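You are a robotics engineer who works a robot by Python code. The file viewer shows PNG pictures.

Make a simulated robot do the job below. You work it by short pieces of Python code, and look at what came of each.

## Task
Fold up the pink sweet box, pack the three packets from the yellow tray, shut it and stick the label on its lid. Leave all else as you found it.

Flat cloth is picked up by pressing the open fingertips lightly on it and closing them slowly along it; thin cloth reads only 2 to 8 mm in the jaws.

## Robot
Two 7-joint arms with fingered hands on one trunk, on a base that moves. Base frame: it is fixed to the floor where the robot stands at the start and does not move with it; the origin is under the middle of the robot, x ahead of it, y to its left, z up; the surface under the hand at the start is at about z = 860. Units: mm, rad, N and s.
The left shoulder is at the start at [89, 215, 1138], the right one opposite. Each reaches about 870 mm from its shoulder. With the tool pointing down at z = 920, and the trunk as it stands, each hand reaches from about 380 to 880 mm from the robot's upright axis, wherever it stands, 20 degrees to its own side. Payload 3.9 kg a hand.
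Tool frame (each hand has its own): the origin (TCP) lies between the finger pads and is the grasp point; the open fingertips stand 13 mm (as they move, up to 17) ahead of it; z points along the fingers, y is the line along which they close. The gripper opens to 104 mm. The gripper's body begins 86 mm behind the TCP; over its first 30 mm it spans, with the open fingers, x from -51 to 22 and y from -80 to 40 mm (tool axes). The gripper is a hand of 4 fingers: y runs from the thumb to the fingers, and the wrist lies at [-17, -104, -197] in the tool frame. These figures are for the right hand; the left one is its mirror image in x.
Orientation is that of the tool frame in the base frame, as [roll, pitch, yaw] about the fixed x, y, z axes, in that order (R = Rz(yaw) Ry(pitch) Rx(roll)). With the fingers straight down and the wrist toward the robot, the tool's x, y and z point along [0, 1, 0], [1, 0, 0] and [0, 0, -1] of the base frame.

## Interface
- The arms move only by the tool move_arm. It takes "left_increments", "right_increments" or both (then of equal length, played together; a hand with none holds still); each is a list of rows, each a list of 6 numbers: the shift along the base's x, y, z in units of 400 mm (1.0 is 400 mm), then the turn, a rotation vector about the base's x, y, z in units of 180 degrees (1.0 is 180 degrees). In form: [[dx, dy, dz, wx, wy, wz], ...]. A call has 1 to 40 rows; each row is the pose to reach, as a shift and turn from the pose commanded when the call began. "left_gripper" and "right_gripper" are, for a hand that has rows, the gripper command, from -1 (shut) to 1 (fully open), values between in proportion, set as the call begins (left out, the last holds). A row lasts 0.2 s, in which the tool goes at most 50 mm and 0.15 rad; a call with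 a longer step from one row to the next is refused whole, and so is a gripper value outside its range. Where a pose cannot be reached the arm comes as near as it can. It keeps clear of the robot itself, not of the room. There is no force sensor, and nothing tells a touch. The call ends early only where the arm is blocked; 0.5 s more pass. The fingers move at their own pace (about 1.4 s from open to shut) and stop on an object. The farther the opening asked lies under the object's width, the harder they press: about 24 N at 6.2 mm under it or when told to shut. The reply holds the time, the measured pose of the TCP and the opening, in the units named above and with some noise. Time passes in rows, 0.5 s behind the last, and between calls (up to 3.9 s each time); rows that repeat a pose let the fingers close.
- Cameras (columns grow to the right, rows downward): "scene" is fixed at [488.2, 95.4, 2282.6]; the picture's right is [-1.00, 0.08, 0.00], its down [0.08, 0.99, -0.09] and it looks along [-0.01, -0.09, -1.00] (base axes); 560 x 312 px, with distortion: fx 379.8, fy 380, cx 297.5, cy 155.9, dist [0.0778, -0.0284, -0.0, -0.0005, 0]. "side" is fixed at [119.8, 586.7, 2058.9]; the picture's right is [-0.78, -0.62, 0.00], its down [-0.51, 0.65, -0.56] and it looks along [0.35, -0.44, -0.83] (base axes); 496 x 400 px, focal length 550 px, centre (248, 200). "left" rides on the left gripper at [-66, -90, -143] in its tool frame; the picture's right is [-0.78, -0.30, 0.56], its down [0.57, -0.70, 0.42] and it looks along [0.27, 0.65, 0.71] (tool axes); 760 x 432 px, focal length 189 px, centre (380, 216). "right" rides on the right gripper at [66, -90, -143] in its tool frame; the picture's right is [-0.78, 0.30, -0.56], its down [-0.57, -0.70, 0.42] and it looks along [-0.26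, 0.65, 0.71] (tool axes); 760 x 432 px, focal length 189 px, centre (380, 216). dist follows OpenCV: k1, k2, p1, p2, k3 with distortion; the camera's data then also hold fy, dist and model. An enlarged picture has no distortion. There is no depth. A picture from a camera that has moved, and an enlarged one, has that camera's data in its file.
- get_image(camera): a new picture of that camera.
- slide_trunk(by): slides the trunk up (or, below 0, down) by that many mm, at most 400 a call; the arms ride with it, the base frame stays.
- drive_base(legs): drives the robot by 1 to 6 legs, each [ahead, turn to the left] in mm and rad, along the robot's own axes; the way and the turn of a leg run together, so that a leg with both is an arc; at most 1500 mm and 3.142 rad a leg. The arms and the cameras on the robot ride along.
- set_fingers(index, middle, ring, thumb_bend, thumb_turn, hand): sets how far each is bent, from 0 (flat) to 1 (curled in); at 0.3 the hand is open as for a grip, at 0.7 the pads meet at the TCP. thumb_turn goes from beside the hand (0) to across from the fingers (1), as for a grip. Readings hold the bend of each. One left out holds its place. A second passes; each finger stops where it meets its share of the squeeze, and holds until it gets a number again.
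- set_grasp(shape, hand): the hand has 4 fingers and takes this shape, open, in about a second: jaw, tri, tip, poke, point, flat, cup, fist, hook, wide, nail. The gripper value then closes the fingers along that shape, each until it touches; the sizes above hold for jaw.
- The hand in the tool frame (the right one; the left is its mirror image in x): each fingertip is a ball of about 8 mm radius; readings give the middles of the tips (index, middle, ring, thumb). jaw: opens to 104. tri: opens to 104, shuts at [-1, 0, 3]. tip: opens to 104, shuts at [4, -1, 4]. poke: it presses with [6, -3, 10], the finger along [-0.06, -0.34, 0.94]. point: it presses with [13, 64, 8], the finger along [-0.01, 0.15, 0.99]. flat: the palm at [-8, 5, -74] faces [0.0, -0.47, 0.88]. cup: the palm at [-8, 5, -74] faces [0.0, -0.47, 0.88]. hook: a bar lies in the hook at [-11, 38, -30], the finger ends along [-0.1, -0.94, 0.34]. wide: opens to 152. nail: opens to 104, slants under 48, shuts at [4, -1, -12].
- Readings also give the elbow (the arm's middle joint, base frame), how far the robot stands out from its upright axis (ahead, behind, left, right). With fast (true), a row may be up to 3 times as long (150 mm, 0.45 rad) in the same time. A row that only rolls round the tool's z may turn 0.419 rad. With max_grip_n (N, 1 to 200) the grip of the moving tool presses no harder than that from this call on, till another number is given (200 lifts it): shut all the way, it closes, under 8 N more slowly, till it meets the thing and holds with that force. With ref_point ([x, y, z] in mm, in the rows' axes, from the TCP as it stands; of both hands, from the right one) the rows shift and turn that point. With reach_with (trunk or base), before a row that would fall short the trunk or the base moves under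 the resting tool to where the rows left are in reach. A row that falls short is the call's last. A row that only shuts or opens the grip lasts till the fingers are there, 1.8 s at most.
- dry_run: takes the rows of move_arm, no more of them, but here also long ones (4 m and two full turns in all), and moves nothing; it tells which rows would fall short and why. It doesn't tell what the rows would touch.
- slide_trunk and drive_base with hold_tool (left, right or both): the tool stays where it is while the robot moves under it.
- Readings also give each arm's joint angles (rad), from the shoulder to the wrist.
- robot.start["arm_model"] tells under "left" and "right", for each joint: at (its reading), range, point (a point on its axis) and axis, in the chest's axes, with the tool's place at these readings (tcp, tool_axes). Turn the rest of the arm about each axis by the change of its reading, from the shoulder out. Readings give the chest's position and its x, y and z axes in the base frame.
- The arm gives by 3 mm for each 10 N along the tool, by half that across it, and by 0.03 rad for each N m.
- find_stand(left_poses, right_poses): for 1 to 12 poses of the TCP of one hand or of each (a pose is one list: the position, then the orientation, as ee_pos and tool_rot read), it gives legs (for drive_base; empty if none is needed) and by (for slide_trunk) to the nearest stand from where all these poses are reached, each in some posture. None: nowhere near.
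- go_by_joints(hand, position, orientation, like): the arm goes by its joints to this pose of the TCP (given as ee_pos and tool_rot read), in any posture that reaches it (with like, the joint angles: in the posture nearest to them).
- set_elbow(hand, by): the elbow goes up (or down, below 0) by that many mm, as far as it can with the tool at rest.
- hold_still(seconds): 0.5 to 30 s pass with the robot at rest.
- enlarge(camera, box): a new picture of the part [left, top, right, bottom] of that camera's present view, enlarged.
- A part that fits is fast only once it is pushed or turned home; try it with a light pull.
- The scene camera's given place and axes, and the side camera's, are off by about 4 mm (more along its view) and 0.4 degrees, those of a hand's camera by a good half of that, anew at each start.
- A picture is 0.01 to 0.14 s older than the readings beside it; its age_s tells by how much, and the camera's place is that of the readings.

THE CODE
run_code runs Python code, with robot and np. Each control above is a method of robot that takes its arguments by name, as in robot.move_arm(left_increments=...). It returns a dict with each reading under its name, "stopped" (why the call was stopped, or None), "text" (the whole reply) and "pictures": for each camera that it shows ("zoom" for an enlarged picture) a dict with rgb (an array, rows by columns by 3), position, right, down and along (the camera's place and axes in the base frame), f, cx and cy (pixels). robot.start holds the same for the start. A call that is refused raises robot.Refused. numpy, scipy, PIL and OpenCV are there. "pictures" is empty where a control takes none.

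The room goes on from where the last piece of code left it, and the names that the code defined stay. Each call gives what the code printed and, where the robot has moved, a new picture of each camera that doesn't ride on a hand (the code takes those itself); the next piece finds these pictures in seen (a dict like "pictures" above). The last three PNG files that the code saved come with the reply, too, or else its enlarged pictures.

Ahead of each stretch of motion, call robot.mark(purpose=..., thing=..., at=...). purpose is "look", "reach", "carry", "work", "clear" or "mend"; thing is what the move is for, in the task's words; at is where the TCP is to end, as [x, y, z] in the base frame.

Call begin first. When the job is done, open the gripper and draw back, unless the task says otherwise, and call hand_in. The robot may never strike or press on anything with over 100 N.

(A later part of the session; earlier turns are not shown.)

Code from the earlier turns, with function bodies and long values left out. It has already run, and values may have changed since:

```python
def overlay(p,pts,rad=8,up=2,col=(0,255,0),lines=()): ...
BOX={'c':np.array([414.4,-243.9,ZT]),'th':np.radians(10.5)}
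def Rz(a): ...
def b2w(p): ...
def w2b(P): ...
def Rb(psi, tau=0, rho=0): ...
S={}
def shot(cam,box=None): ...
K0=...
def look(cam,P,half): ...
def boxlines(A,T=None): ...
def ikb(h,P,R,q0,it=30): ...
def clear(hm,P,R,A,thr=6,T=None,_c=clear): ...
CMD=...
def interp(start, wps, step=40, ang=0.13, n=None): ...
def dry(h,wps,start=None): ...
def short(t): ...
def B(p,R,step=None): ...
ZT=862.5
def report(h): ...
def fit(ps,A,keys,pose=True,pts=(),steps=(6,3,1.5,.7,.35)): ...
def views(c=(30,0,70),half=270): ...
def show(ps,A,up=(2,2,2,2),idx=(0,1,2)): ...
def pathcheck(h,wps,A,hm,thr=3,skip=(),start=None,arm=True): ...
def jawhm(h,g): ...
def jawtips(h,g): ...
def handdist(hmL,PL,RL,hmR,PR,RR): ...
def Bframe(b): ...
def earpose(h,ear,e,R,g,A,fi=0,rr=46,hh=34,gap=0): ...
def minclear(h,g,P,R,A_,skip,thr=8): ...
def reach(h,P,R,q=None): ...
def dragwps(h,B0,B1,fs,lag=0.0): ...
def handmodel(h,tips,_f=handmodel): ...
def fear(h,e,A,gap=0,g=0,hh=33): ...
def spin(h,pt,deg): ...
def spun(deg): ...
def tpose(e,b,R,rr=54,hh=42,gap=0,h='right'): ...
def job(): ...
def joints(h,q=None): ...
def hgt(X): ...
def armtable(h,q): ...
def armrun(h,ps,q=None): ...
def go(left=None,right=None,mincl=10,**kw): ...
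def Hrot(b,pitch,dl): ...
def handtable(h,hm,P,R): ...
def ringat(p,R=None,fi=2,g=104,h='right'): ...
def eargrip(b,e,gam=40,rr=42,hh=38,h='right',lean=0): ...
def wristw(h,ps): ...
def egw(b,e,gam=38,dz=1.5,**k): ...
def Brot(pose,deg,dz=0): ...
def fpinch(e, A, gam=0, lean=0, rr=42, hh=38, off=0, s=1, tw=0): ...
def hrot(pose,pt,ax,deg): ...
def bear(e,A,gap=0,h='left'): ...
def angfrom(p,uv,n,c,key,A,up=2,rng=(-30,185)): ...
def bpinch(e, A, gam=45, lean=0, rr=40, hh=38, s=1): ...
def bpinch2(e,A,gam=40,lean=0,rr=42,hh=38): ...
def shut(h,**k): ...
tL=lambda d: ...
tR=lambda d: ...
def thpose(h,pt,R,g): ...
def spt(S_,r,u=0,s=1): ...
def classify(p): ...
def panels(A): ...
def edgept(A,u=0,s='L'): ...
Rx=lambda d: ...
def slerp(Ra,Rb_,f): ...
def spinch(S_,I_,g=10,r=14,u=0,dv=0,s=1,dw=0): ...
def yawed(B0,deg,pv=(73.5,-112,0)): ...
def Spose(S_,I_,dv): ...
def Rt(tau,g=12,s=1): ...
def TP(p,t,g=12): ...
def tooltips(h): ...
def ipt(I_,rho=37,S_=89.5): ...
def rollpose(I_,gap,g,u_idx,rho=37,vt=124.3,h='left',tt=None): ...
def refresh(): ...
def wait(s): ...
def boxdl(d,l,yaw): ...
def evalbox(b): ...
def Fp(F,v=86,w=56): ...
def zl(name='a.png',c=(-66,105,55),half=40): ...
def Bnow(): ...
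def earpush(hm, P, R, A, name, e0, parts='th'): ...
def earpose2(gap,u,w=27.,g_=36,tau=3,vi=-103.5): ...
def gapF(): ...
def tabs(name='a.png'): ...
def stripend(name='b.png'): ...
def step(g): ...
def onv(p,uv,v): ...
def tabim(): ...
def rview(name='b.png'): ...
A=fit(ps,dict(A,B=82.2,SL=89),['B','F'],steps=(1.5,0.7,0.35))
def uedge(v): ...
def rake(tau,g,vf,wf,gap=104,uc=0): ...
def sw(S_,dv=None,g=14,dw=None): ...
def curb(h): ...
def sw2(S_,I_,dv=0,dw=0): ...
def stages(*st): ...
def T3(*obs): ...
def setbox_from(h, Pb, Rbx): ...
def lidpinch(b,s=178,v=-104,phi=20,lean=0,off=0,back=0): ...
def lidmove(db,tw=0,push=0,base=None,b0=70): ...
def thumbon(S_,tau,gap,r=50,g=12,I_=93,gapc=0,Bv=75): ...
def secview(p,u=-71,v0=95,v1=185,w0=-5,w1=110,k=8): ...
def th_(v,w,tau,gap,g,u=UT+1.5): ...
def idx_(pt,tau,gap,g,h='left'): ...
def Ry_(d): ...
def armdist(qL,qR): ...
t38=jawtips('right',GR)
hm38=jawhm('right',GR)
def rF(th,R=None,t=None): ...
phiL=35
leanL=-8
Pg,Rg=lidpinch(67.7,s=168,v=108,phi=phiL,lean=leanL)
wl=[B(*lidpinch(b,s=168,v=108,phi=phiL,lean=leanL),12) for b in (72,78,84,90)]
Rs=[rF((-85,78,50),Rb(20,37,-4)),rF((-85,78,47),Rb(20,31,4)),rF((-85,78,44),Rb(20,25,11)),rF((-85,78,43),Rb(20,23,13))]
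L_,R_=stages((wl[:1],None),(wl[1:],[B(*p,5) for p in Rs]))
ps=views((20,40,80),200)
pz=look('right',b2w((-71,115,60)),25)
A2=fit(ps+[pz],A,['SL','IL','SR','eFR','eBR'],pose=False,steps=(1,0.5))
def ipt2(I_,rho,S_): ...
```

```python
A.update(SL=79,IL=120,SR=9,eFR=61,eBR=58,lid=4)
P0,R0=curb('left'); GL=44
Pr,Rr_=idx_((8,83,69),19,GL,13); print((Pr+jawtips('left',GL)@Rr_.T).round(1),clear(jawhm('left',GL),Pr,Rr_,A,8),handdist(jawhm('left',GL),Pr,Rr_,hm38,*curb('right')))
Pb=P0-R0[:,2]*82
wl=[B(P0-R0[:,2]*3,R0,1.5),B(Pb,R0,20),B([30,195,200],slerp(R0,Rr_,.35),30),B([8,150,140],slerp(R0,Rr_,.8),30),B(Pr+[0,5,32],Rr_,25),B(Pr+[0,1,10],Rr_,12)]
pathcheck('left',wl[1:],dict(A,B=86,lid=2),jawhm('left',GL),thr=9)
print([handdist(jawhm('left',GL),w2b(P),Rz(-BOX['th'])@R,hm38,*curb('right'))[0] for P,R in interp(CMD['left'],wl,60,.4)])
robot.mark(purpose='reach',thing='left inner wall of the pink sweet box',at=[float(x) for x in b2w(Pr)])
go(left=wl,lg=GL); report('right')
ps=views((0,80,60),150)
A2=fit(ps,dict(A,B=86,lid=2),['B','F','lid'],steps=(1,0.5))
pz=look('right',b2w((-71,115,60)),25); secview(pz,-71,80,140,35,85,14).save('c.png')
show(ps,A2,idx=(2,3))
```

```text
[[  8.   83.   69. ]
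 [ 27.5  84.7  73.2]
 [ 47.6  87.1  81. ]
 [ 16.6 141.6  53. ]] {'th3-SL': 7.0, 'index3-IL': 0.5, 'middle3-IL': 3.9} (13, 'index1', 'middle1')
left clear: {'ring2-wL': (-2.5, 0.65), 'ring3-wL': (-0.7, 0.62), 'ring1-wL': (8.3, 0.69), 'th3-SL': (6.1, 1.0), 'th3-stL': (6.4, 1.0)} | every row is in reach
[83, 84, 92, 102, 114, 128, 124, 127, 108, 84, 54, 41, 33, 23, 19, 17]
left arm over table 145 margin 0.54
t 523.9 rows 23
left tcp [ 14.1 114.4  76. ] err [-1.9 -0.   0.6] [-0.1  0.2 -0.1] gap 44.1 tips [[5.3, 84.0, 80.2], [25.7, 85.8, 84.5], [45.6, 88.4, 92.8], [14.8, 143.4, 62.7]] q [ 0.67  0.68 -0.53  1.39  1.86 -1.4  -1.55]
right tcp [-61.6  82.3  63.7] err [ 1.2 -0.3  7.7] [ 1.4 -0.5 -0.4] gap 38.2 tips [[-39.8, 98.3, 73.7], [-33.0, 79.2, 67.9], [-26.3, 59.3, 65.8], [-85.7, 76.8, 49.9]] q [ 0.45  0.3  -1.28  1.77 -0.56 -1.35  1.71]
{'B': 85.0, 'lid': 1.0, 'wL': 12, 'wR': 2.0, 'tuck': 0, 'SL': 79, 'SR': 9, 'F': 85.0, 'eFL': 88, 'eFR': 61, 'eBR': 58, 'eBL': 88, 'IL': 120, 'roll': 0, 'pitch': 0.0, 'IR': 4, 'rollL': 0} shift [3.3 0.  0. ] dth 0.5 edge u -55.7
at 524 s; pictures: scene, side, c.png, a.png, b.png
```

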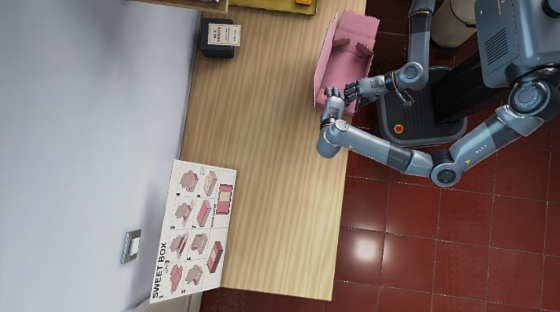

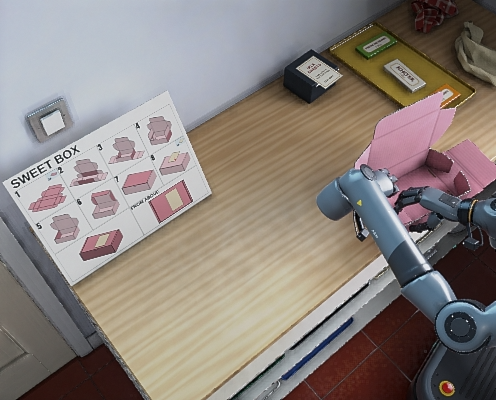

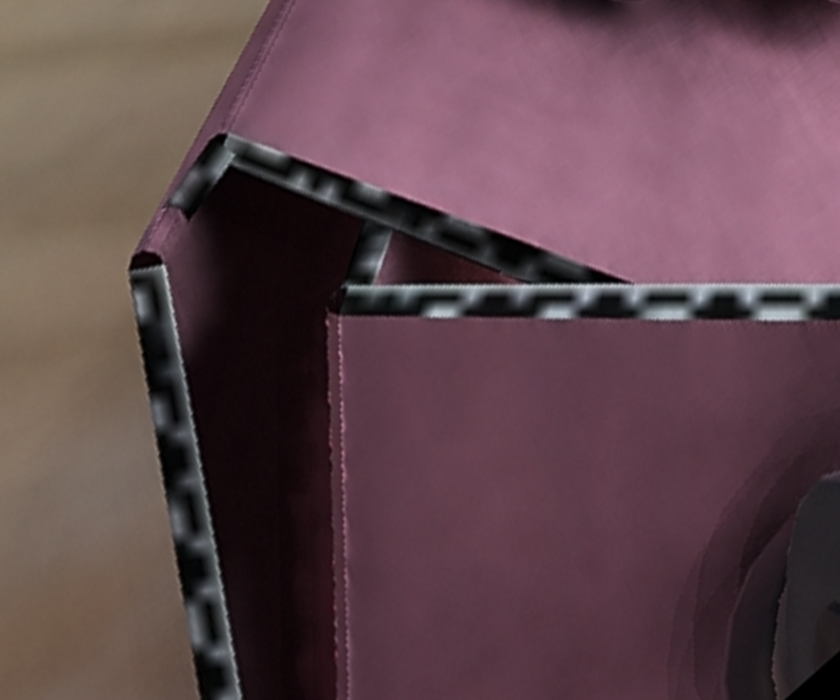

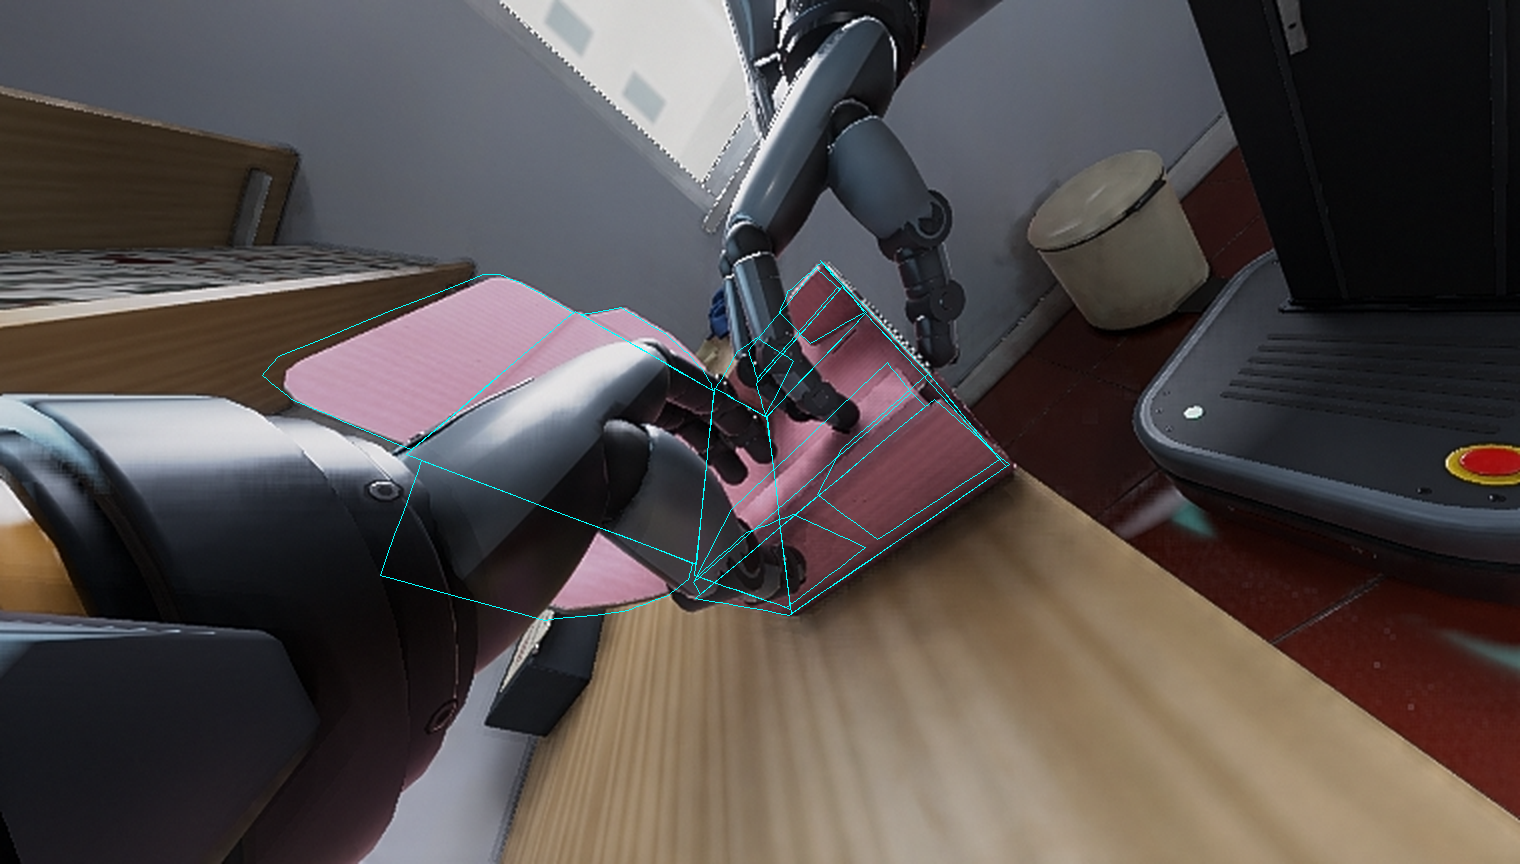

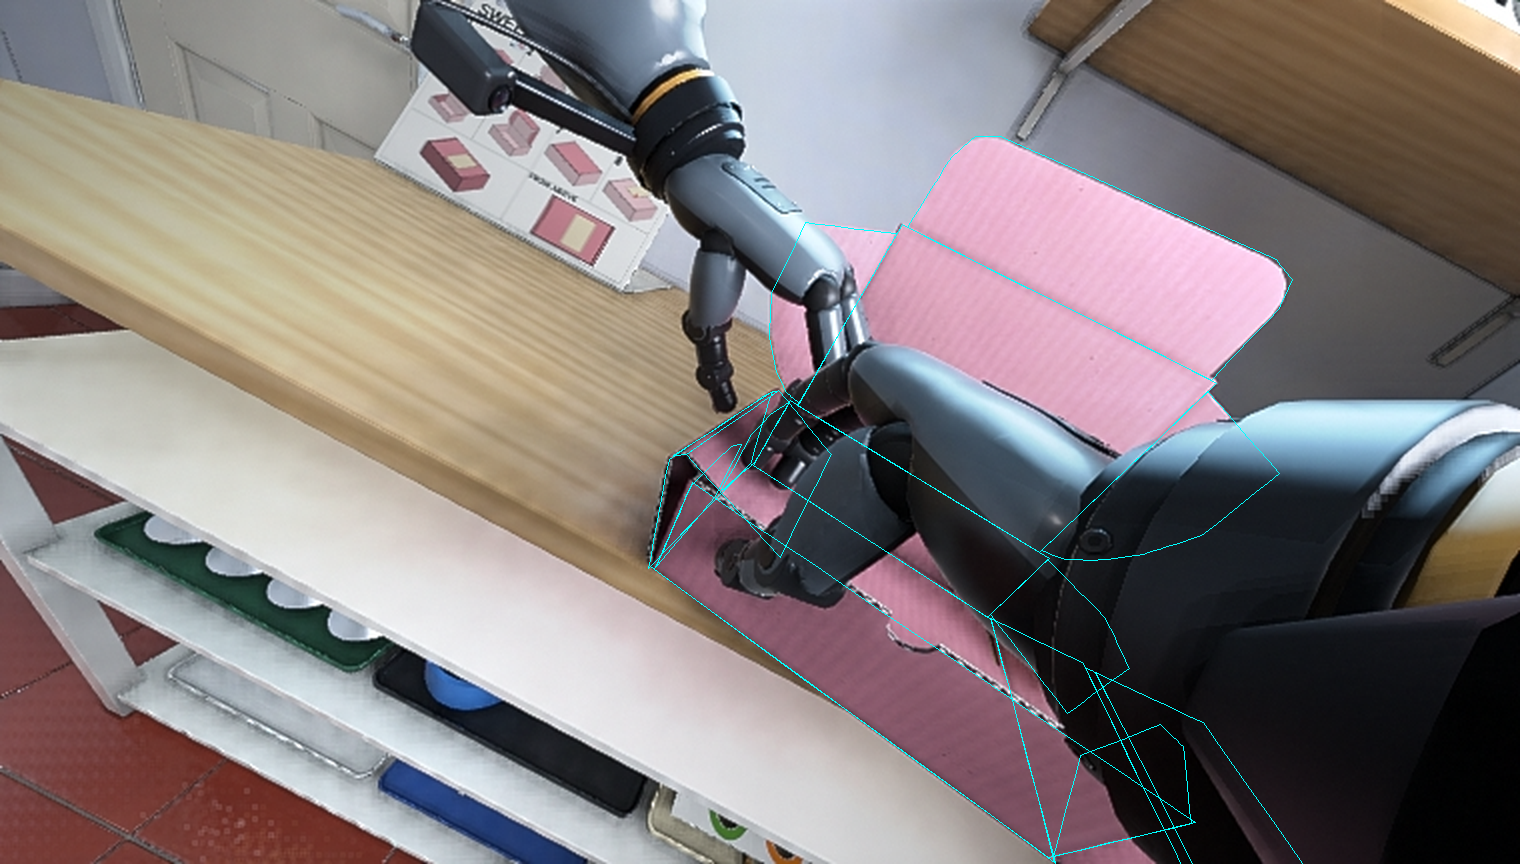

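```python
BOX['c']=b2w((-1.8,0,0)); BOX['th']-=np.radians(0.2)
A.update(B=85,F=86,lid=1,SL=80,IL=121)
def roll2(I_,S_,g=13,u_idx=9.5,rho=37,rt=50,press=0,h='left'):
    # index on the panel, thumb on the outer wall: gives pose and gap
    s=1 if h=='left' else -1
    f=ipt(I_,rho,S_); a=np.radians(S_+I_); f=f-press*np.array([np.sin(a),-np.cos(a)])
    t=spt(S_,rt)[1:]; best=None
    for gap in np.arange(2,70,0.5):
        tt=jawtips(h,gap); d0=(Rt(0,g,s)@(tt[3]-tt[0]))[1:]*[s,1]; e=abs(np.linalg.norm(d0)-np.linalg.norm(t-f))
        if best is None or e<best[0]: best=(e,gap,d0,tt)
    e,gap,d0,tt=best; d=t-f; tau=np.degrees(np.arctan2(d0[1],d0[0])-np.arctan2(d[1],d[0]))
    R=Rt(tau,g,s); return np.array([u_idx,f[0]*s,f[1]])-R@tt[0],R,float(gap),round(tau,1)
for I_,S_,rt in ((121,80,50),(135,83,47),(148,86,42),(160,88,37),(172,89.5,32)):
    P,R,gap,tau=roll2(I_,S_,rt=rt); print(I_,gap,tau,(P+jawtips('left',gap)@R.T).round(1).tolist())
PR0,RR0=curb('right'); thR=PR0+RR0@t38[3]; print(thR)
Pr,Rr_=idx_((9.5,83,65),19,GL,13)
Rup=rF(thR+[0,0,11],Rb(24,42,-6)); print((Rup[0]+t38@Rup[1].T).round(1))
robot.mark(purpose='work',thing='roll the left inner wall of the pink sweet box over',at=[float(x) for x in b2w((16,110,20))])
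L_,R_=stages(([B(Pr,Rr_,5)],None),(None,[B(*Rup,6)]))
go(left=L_,right=R_,ang=0.14)
P,R,gap,tau=roll2(135,83,rt=47); go(left=[B(P,R,3)],lg=gap,ang=0.04)
ps=views((0,80,60),150)
A2=fit(ps,dict(A,SL=83,IL=135),['B','F'],steps=(1,0.5))
pz=look('right',b2w((-71,115,60)),25); secview(pz,-71,80,140,35,85,14).save('c.png')
show(ps,A2,idx=(2,3))
```

```text
121 35.5 25.8 [[9.5, 84.0, 68.1], [28.6, 86.1, 72.0], [48.2, 89.5, 79.4], [17.7, 132.6, 48.7]]
135 31.0 16.7 [[9.5, 82.9, 56.9], [28.4, 84.4, 61.0], [47.8, 86.5, 68.9], [17.5, 129.6, 46.6]]
148 26.0 11.3 [[9.5, 84.6, 47.3], [28.2, 85.6, 51.5], [47.3, 87.1, 59.5], [17.3, 127.2, 42.2]]
160 20.0 9.1 [[9.5, 88.8, 40.3], [27.9, 89.6, 44.5], [46.7, 90.8, 52.6], [17.0, 125.7, 37.6]]
172 13.0 10.1 [[9.5, 94.7, 35.2], [27.6, 95.6, 39.3], [46.0, 96.9, 47.4], [16.7, 124.7, 32.9]]
[-87.9   77.28  43.  ]
[[-54.8 105.8  88.1]
 [-47.   87.8  90. ]
 [-40.6  68.   94.9]
 [-87.9  77.3  54. ]]
left arm over table 131 margin 0.62
right arm over table 553 margin 0.59
t 526.4 rows 7
left tcp [ 15.1 115.   61.1] err [-2.4  1.6 -0.4] [-0.2  0.3 -0.4] gap 45.0 tips [[6.9, 85.0, 66.5], [26.7, 86.4, 69.6], [46.6, 88.8, 77.9], [16.0, 144.0, 47.7]] q [ 0.67  0.66 -0.54  1.36  1.85 -1.39 -1.58]
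right tcp [-70.7  86.5  73.8] err [ 0.9 -0.4 -0.7] [ 0.2  0.4 -0.2] gap 39.6 tips [[-54.8, 105.0, 86.8], [-46.3, 86.4, 89.5], [-39.4, 67.0, 94.3], [-87.8, 76.8, 53.8]] q [ 0.56  0.24 -1.46  1.63 -0.82 -1.51  1.61]
left arm over table 131 margin 0.64
t 527.4 rows 3
left tcp [ 14.8 108.9  56.8] err [-2.1  1.7  0.7] [-0.4  0.2 -0.3] gap 38.3 tips [[6.8, 80.5, 59.3], [26.7, 83.2, 63.3], [45.2, 88.7, 69.8], [15.2, 132.9, 47.4]] q [ 0.67  0.66 -0.56  1.4   1.81 -1.36 -1.55]
{'B': 84.0, 'lid': 1, 'wL': 12, 'wR': 2.0, 'tuck': 0, 'SL': 83, 'SR': 9, 'F': 84.5, 'eFL': 88, 'eFR': 61, 'eBR': 58, 'eBL': 88, 'IL': 135, 'roll': 0, 'pitch': 0.0, 'IR': 4, 'rollL': 0} shift [3.  1.2 0. ] dth 1.25 edge u -57.1
at 527 s; pictures: scene, side, c.png, a.png, b.png
```

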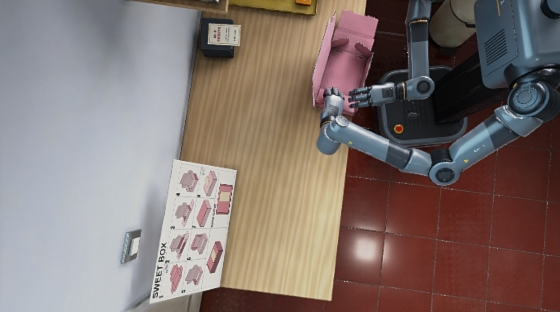

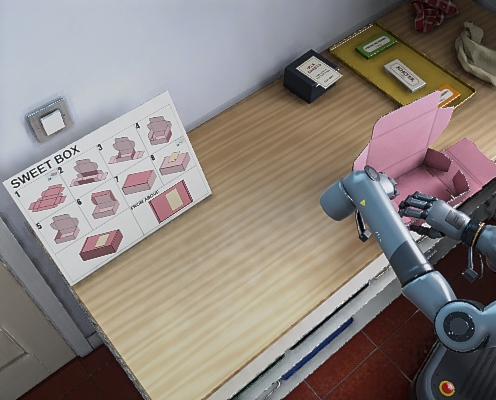

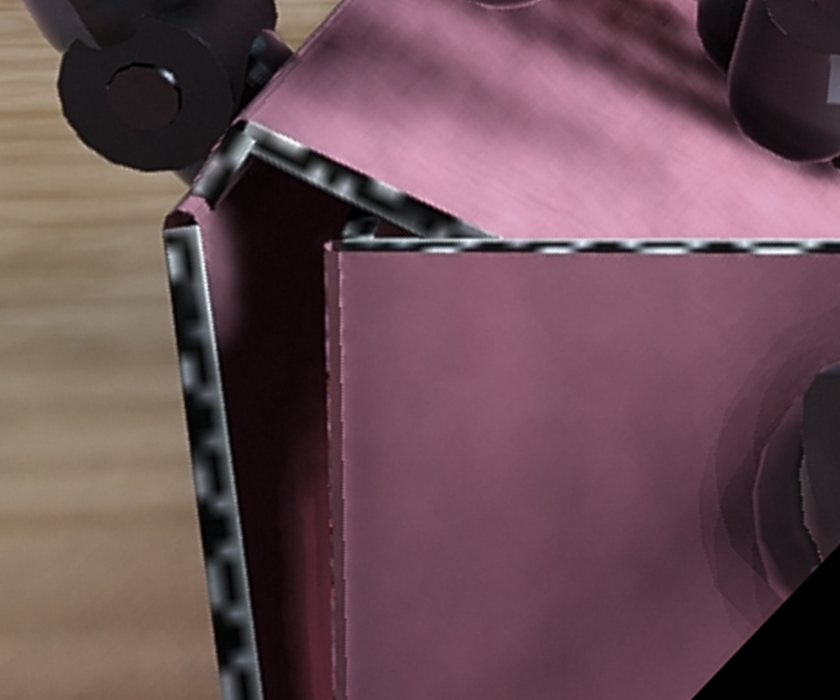

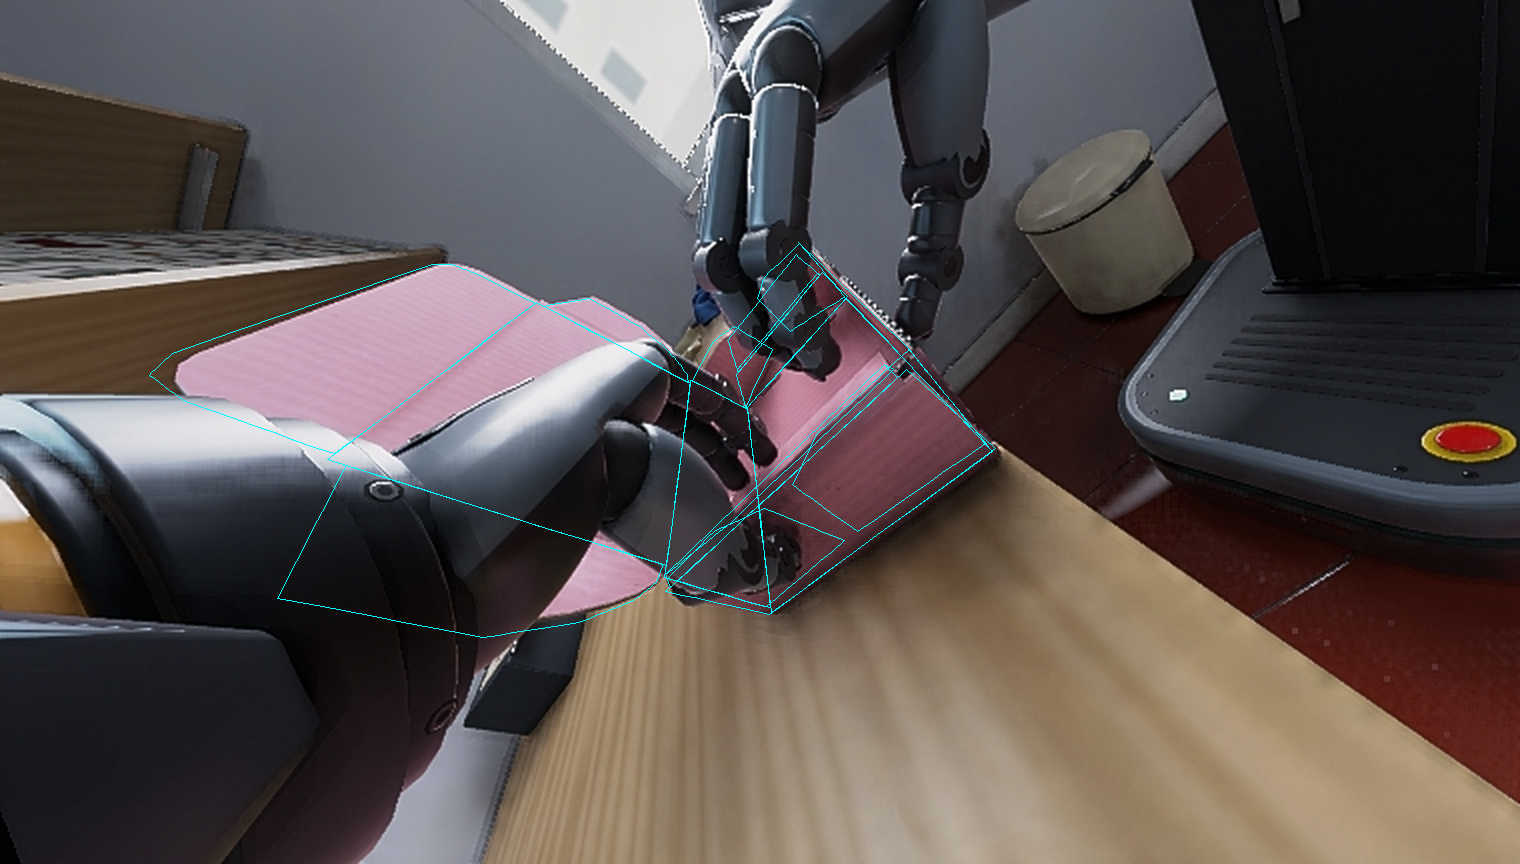

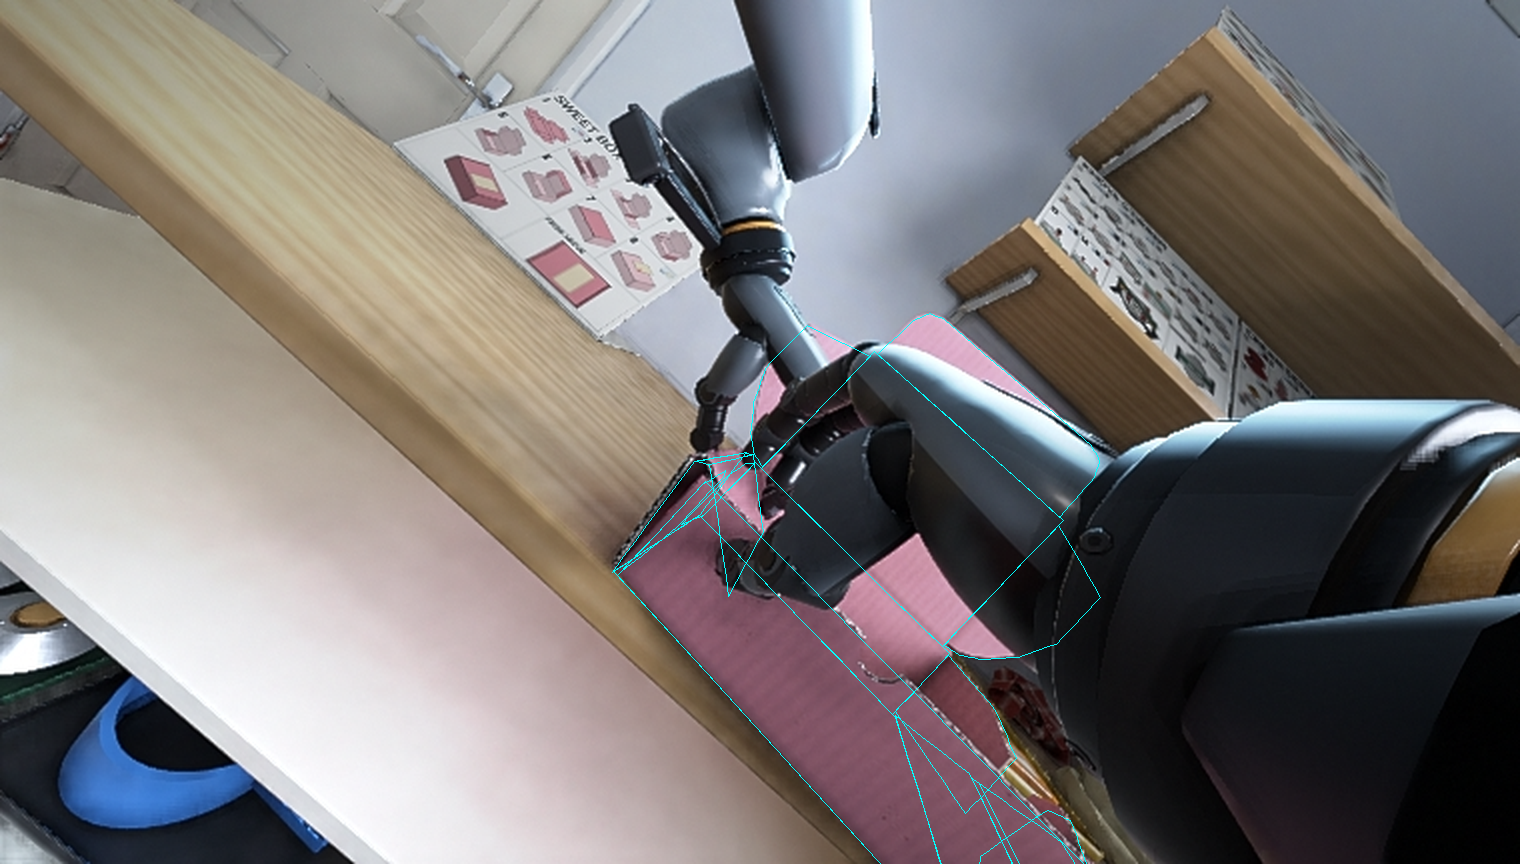

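```python
A.update(B=84,F=85,SL=82.5,IL=126)
GR=30; t30=jawtips('right',GR); hm30=jawhm('right',GR)
def rM(pt,R): return np.array(pt,float)-R@t30[1],R
for psi,tau,rho,u in ((30,25,-5,-56),(30,30,-8,-58),(25,28,-10,-60)):
    Rp=Rb(psi,tau,rho); P,R=rM((u,109,76),Rp); PL,RL,gap,_=roll2(150,89,rt=42); q,e,m,el=ikb('right',P,R,np.array(S['right_joint angles']),40)
    print(psi,tau,rho,(P+t30@R.T).round().tolist(),handdist(jawhm('left',gap),PL,RL,hm30,P,R),clear(hm30,P,R,dict(A,SL=89,IL=150),5),round(m,2),armdist(np.array(S['left_joint angles']),q))
def secfig(p,u=-71,v0=80,v1=140,w0=35,w1=90,k=14):
    im=secview(p,u,v0,v1,w0,w1,k); from PIL import ImageDraw; d=ImageDraw.Draw(im)
    for v in range(int(np.ceil(v0/10))*10,int(v1)+1,10): x=(v1-v)*k; d.line([(x,0),(x,im.size[1])],fill=(0,255,255)); d.text((x+2,2),str(v),fill=(255,255,0))
    for w in range(int(np.ceil(w0/10))*10,int(w1)+1,10): y=(w1-w)*k; d.line([(0,y),(im.size[0],y)],fill=(0,255,255)); d.text((2,y+2),str(w),fill=(255,255,0))
    return im
pl=look('left',b2w((-71,118,70)),15)
secfig(pz).save('a.png'); overlay(pl,[],up=2,lines=boxlines(A)).save('b.png')
```

```text
30 25 -5 [[-65.0, 126.0, 74.0], [-56.0, 109.0, 76.0], [-47.0, 91.0, 81.0], [-98.0, 96.0, 57.0]] (14, 'palm', 'ring1') {'middle3-eFL': 0.9, 'index3-SL': 2.2, 'middle3-SL': 1.0, 'index3-stL': 2.2, 'middle3-stL': -4.3, 'middle3-IL': -4.3} 0.57 167
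30 30 -8 [[-67.0, 126.0, 73.0], [-58.0, 109.0, 76.0], [-49.0, 91.0, 82.0], [-97.0, 95.0, 53.0]] (20, 'palm', 'ring1') {'middle3-eFL': 0.9, 'index3-SL': 1.7, 'middle3-SL': 1.0, 'index3-stL': 1.7, 'middle3-stL': -4.3, 'middle3-IL': -4.3} 0.57 173
25 28 -10 [[-68.0, 126.0, 73.0], [-60.0, 109.0, 76.0], [-53.0, 90.0, 83.0], [-101.0, 98.0, 54.0]] (23, 'palm', 'ring1') {'middle3-eFL': 1.0, 'index3-SL': 2.1, 'middle3-SL': 1.0, 'index3-stL': 2.1, 'middle3-stL': -4.3, 'middle3-IL': -4.3} 0.47 151
at 527 s; pictures: a.png, b.png
```

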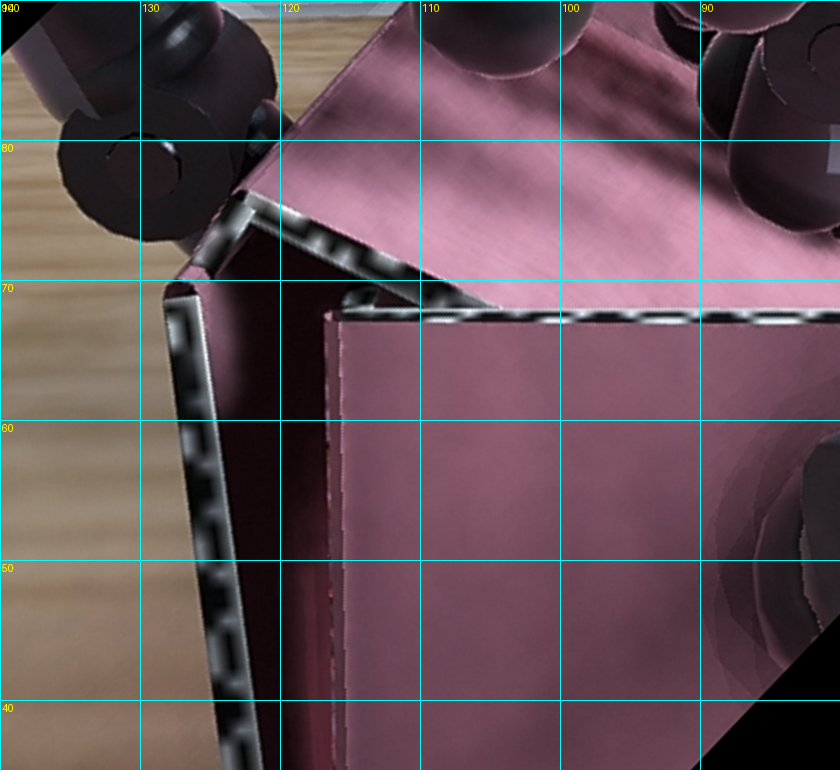

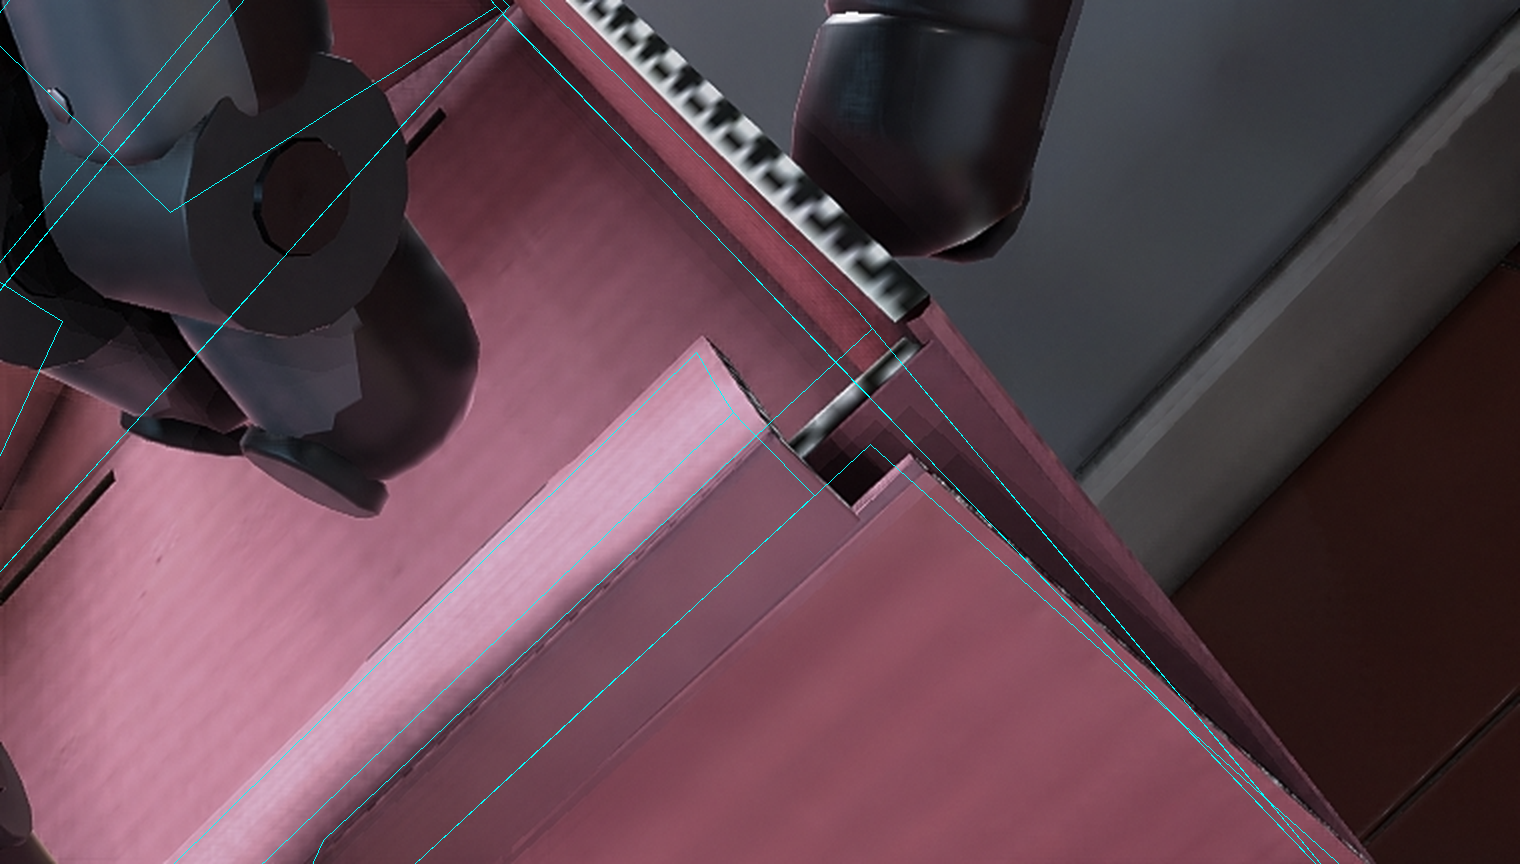

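```python
BOX['c']=b2w((0,2.5,0))
Rp=Rb(30,29,-8); UP=-57
robot.mark(purpose='work',thing='press the top strip of the left wall of the pink sweet box',at=[float(x) for x in b2w(rM((UP,109,76),Rp)[0])])
PR0,RR0=curb('right')
wr=[B(PR0+[-5,8,6],slerp(RR0,Rp,.2),8),B(*rM((UP,119,94),Rp),10),B(*rM((UP,119,86),Rp),5),B(*rM((UP,119,80.5),Rp),3)]
pathcheck('right',wr[:3],dict(A,SL=82.5),hm30,thr=4)
go(right=wr,rg=GR); report('left')
pz=look('right',b2w((-71,113,65)),25); secfig(pz).save('a.png')
pl=look('left',b2w((-65,115,75)),20); overlay(pl,[],up=2,lines=boxlines(A)).save('b.png')
```

```text
right clear: {'th3-F': (1.6, 0.0)} | every row is in reach
right arm over table 561 margin 0.5
t 529.7 rows 9
right tcp [-82.2 116.9  72.1] err [-1.2  0.5  0.3] [ 0.3 -0.  -0.1] gap 29.5 tips [[-68.7, 136.1, 78.6], [-57.6, 119.6, 81.9], [-49.0, 102.0, 86.7], [-98.5, 105.8, 58.2]] q [ 0.58  0.17 -1.38  1.65 -0.57 -1.43  1.38]
left tcp [ 15.  104.   56.5] err [-1.2  0.9  0.4] [-0.4  0.2 -0.3] gap 28.9 tips [[6.2, 78.5, 57.8], [25.7, 82.3, 61.2], [44.9, 87.9, 67.9], [17.3, 125.1, 47.2]] q [ 0.67  0.66 -0.56  1.4   1.81 -1.36 -1.55]
at 530 s; pictures: scene, side, a.png, b.png
```

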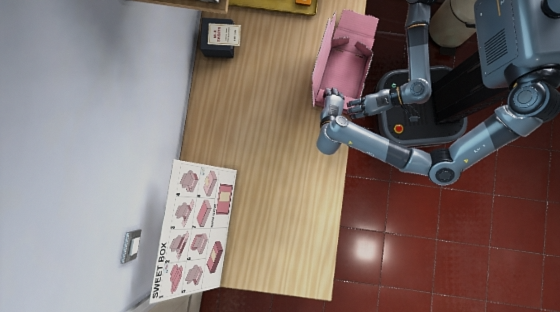

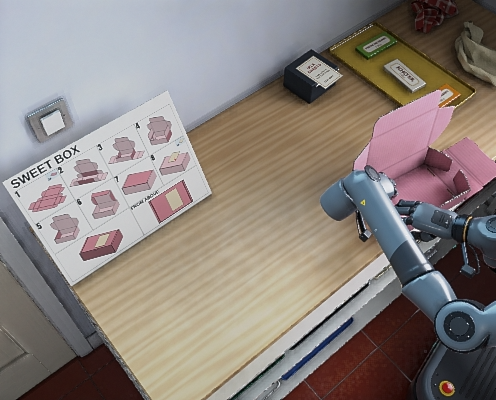

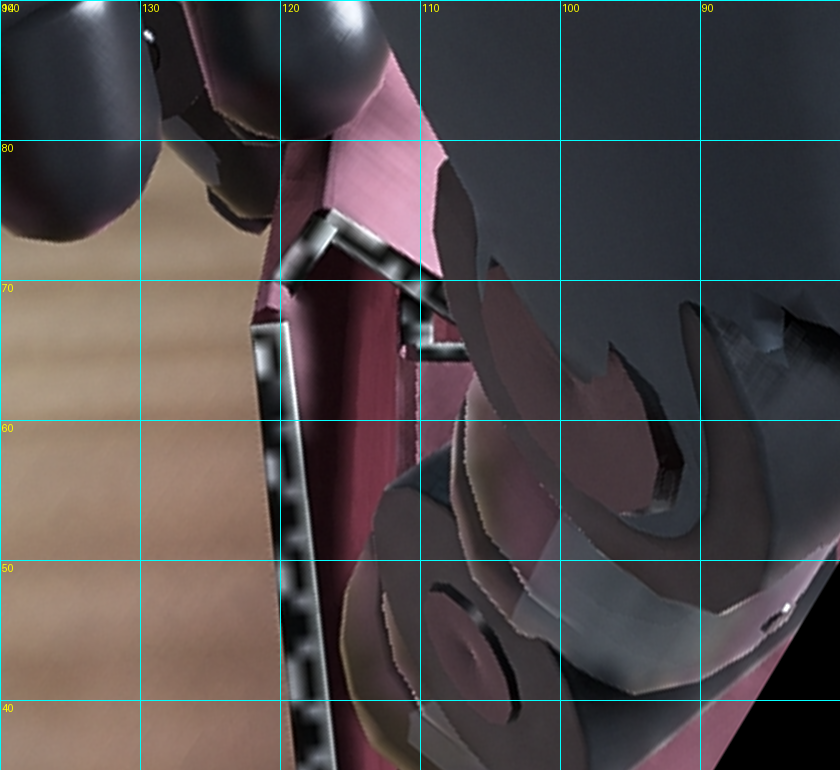

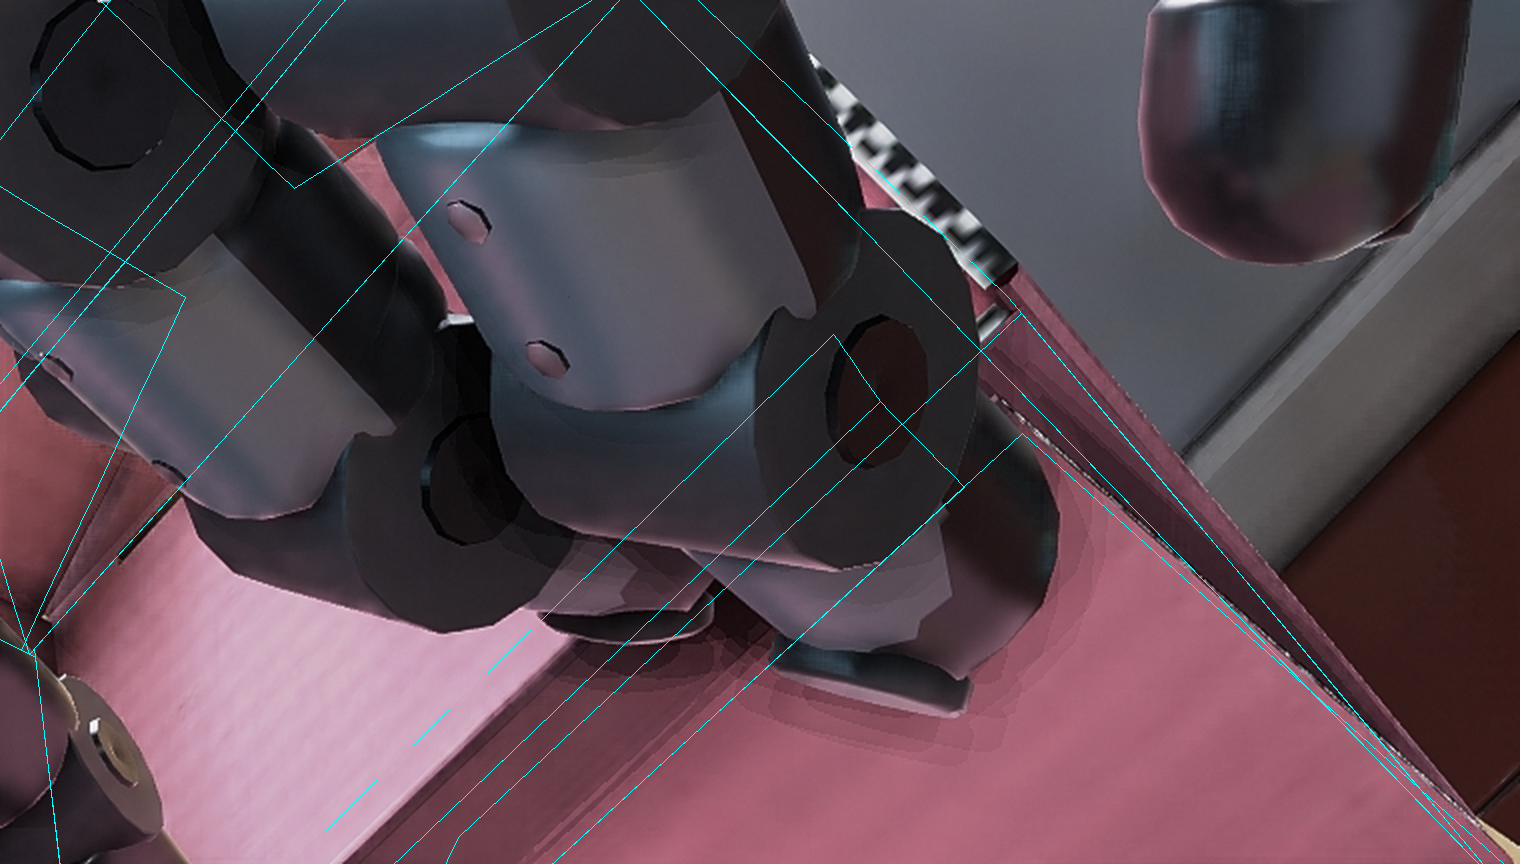

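```python
P0,R0=curb('left'); tt=jawtips('left',31); print((P0+tt@R0.T).round(1))
def roll3(f,t,g=13,u_idx=7.5,h='left'):
    s=1 if h=='left' else -1; f=np.array(f,float); t=np.array(t,float); best=None
    for gap in np.arange(2,80,0.5):
        tt=jawtips(h,gap); d0=(Rt(0,g,s)@(tt[3]-tt[0]))[1:]*[s,1]; e=abs(np.linalg.norm(d0)-np.linalg.norm(t-f))
        if best is None or e<best[0]: best=(e,gap,d0,tt)
    e,gap,d0,tt=best; d=t-f; tau=np.degrees(np.arctan2(d0[1],d0[0])-np.arctan2(d[1],d[0]))
    R=Rt(tau,g,s); return np.array([u_idx,f[0]*s,f[1]])-R@tt[0],R,float(gap),round(float(tau),1)
print(ipt(125,37,84.3),ipt(138,37,89.5))
P,R,gap,tau=roll3((76,50.5),(121.5,44)); print(gap,tau)
go(left=[B(P,R,2)],right=[B(*rM((UP,115.5,79.5),Rp),2),B(*rM((UP,110.5,76),Rp),2)],lg=gap,ang=0.05)
pz=look('right',b2w((-71,113,65)),25); secfig(pz).save('a.png')
pl=look('left',b2w((-50,110,50)),50); overlay(pl,[],up=2,lines=boxlines(dict(A,SL=89,IL=140))).save('b.png')
```

```text
[[  8.3  79.1  56.9]
 [ 27.2  80.1  61. ]
 [ 46.6  81.8  68.9]
 [ 17.3 125.6  46.6]]
[79.57 62.8 ] [77.83 51.03]
29.0 12.5
left arm over table 133 margin 0.67
right arm over table 587 margin 0.55
t 531.3 rows 6
left tcp [12.6 99.  51.7] err [-2.2 -0.2  0.1] [-0.2  0.1 -0.1] gap 31.2 tips [[4.4, 73.3, 51.1], [23.8, 77.3, 54.9], [42.9, 82.8, 62.0], [13.6, 121.1, 46.1]] q [ 0.65  0.68 -0.6   1.48  1.73 -1.31 -1.48]
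right tcp [-82.2 108.   71.5] err [-1.3  0.1  4.1] [ 0.5 -0.5  0.2] gap 29.5 tips [[-68.9, 127.2, 78.1], [-57.7, 110.7, 81.4], [-49.1, 93.1, 86.3], [-98.3, 96.8, 57.4]] q [ 0.58  0.2  -1.39  1.68 -0.58 -1.43  1.4 ]
at 531 s; pictures: scene, side, a.png, b.png
```

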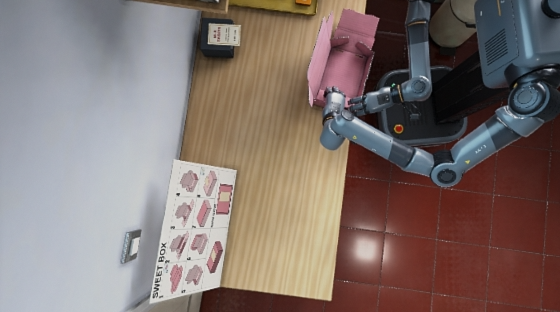

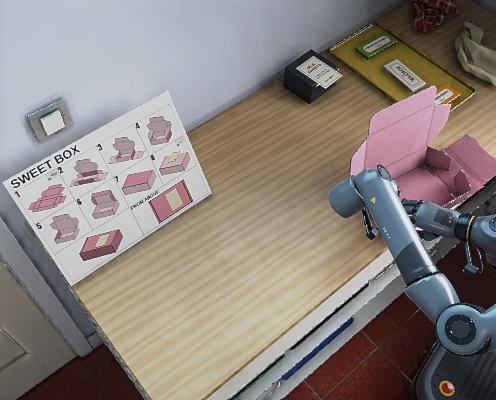

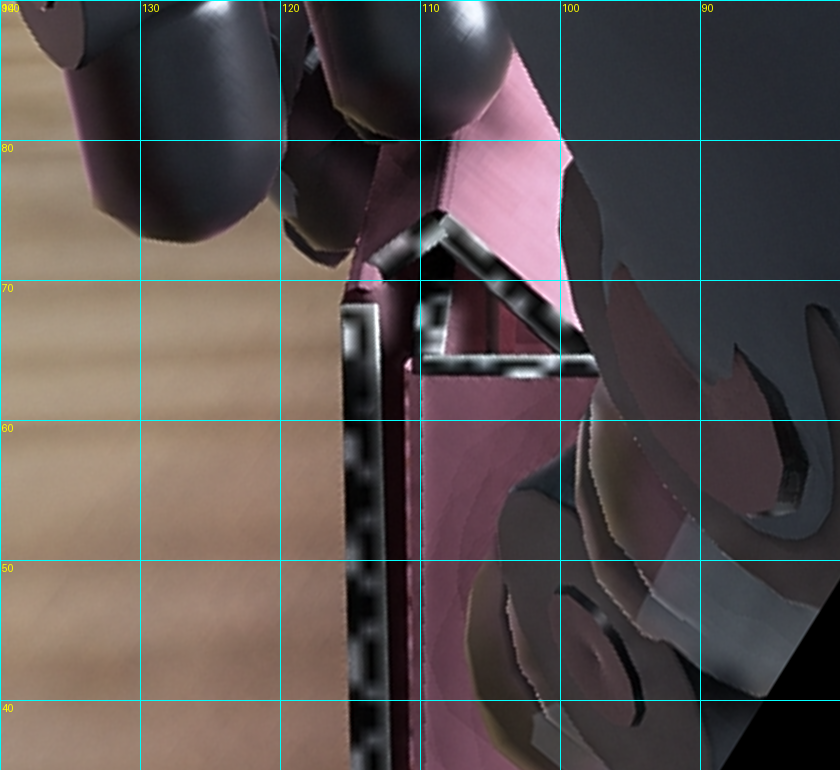

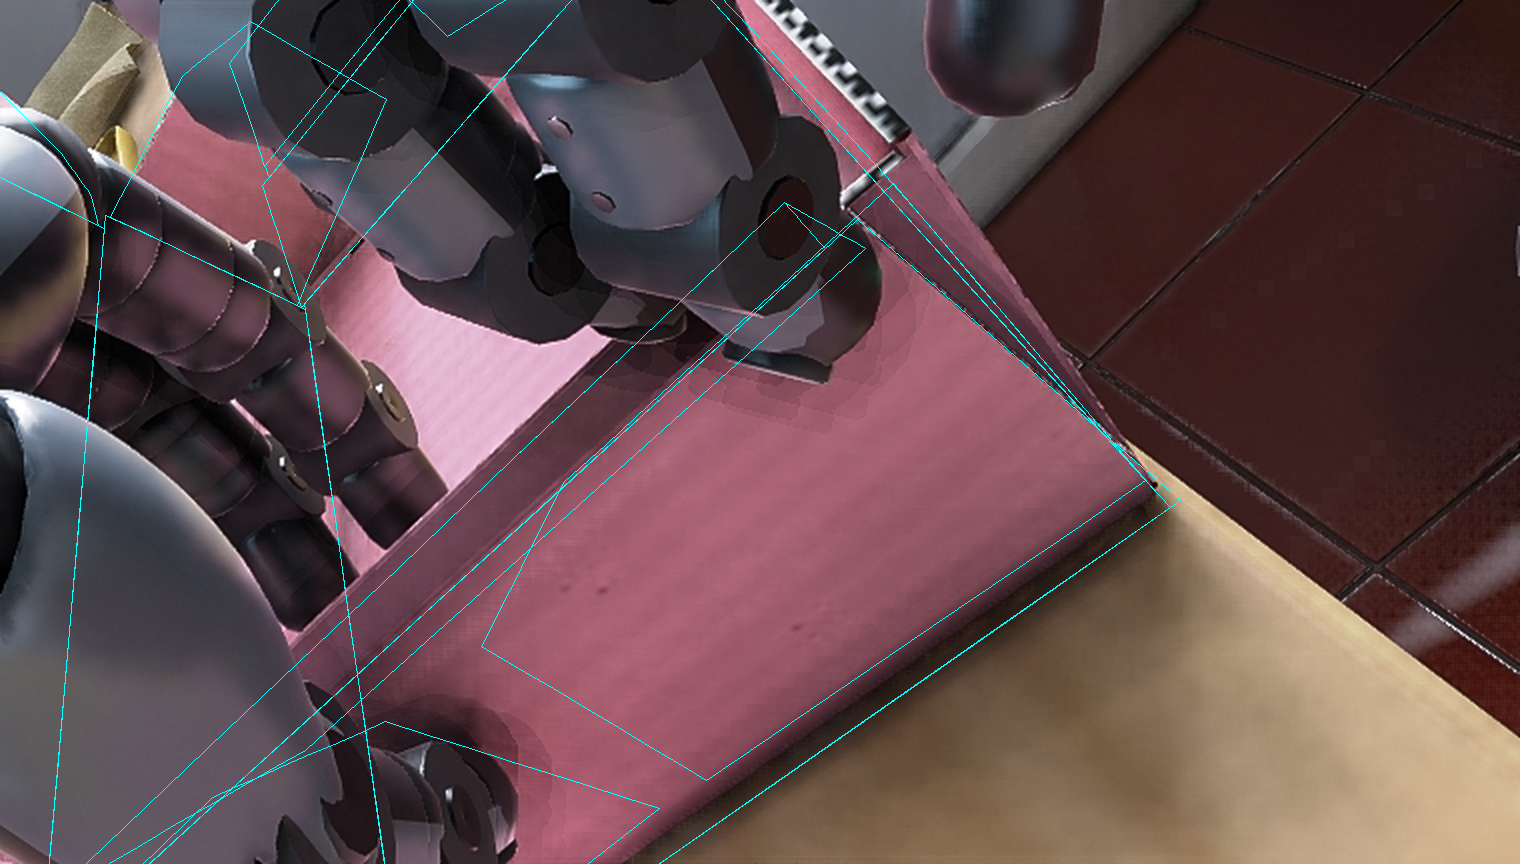

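```python
import inspect
ps=views((0,40,50),200)
A0=dict(A); A0.update(SL=89.5,IL=135,F=80,B=79)
show(ps,A0,idx=(0,3,2))
report('left');report('right')
print(curb('left'),curb('right'))
```

```text
left tcp [12.6 99.  51.7] err [-2.2 -0.2  0.1] [-0.2  0.1 -0.1] gap 31.2 tips [[4.4, 73.3, 51.1], [23.8, 77.3, 54.9], [42.9, 82.8, 62.0], [13.6, 121.1, 46.1]] q [ 0.65  0.68 -0.6   1.48  1.73 -1.31 -1.48]
right tcp [-82.2 108.   71.5] err [-1.3  0.1  4.1] [ 0.5 -0.5  0.2] gap 29.5 tips [[-68.9, 127.2, 78.1], [-57.7, 110.7, 81.4], [-49.1, 93.1, 86.3], [-98.3, 96.8, 57.4]] q [ 0.58  0.2  -1.39  1.68 -0.58 -1.43  1.4 ]
(array([14.8 , 99.26, 51.68]), array([[ 0.97, -0.  ,  0.22],
       [ 0.05, -0.98, -0.21],
       [ 0.22,  0.22, -0.95]])) (array([-80.93, 107.88,  67.37]), array([[-0.5 ,  0.72,  0.48],
       [ 0.86,  0.5 ,  0.14],
       [-0.14,  0.48, -0.87]]))
at 531 s; pictures: a.png, b.png, c.png
```

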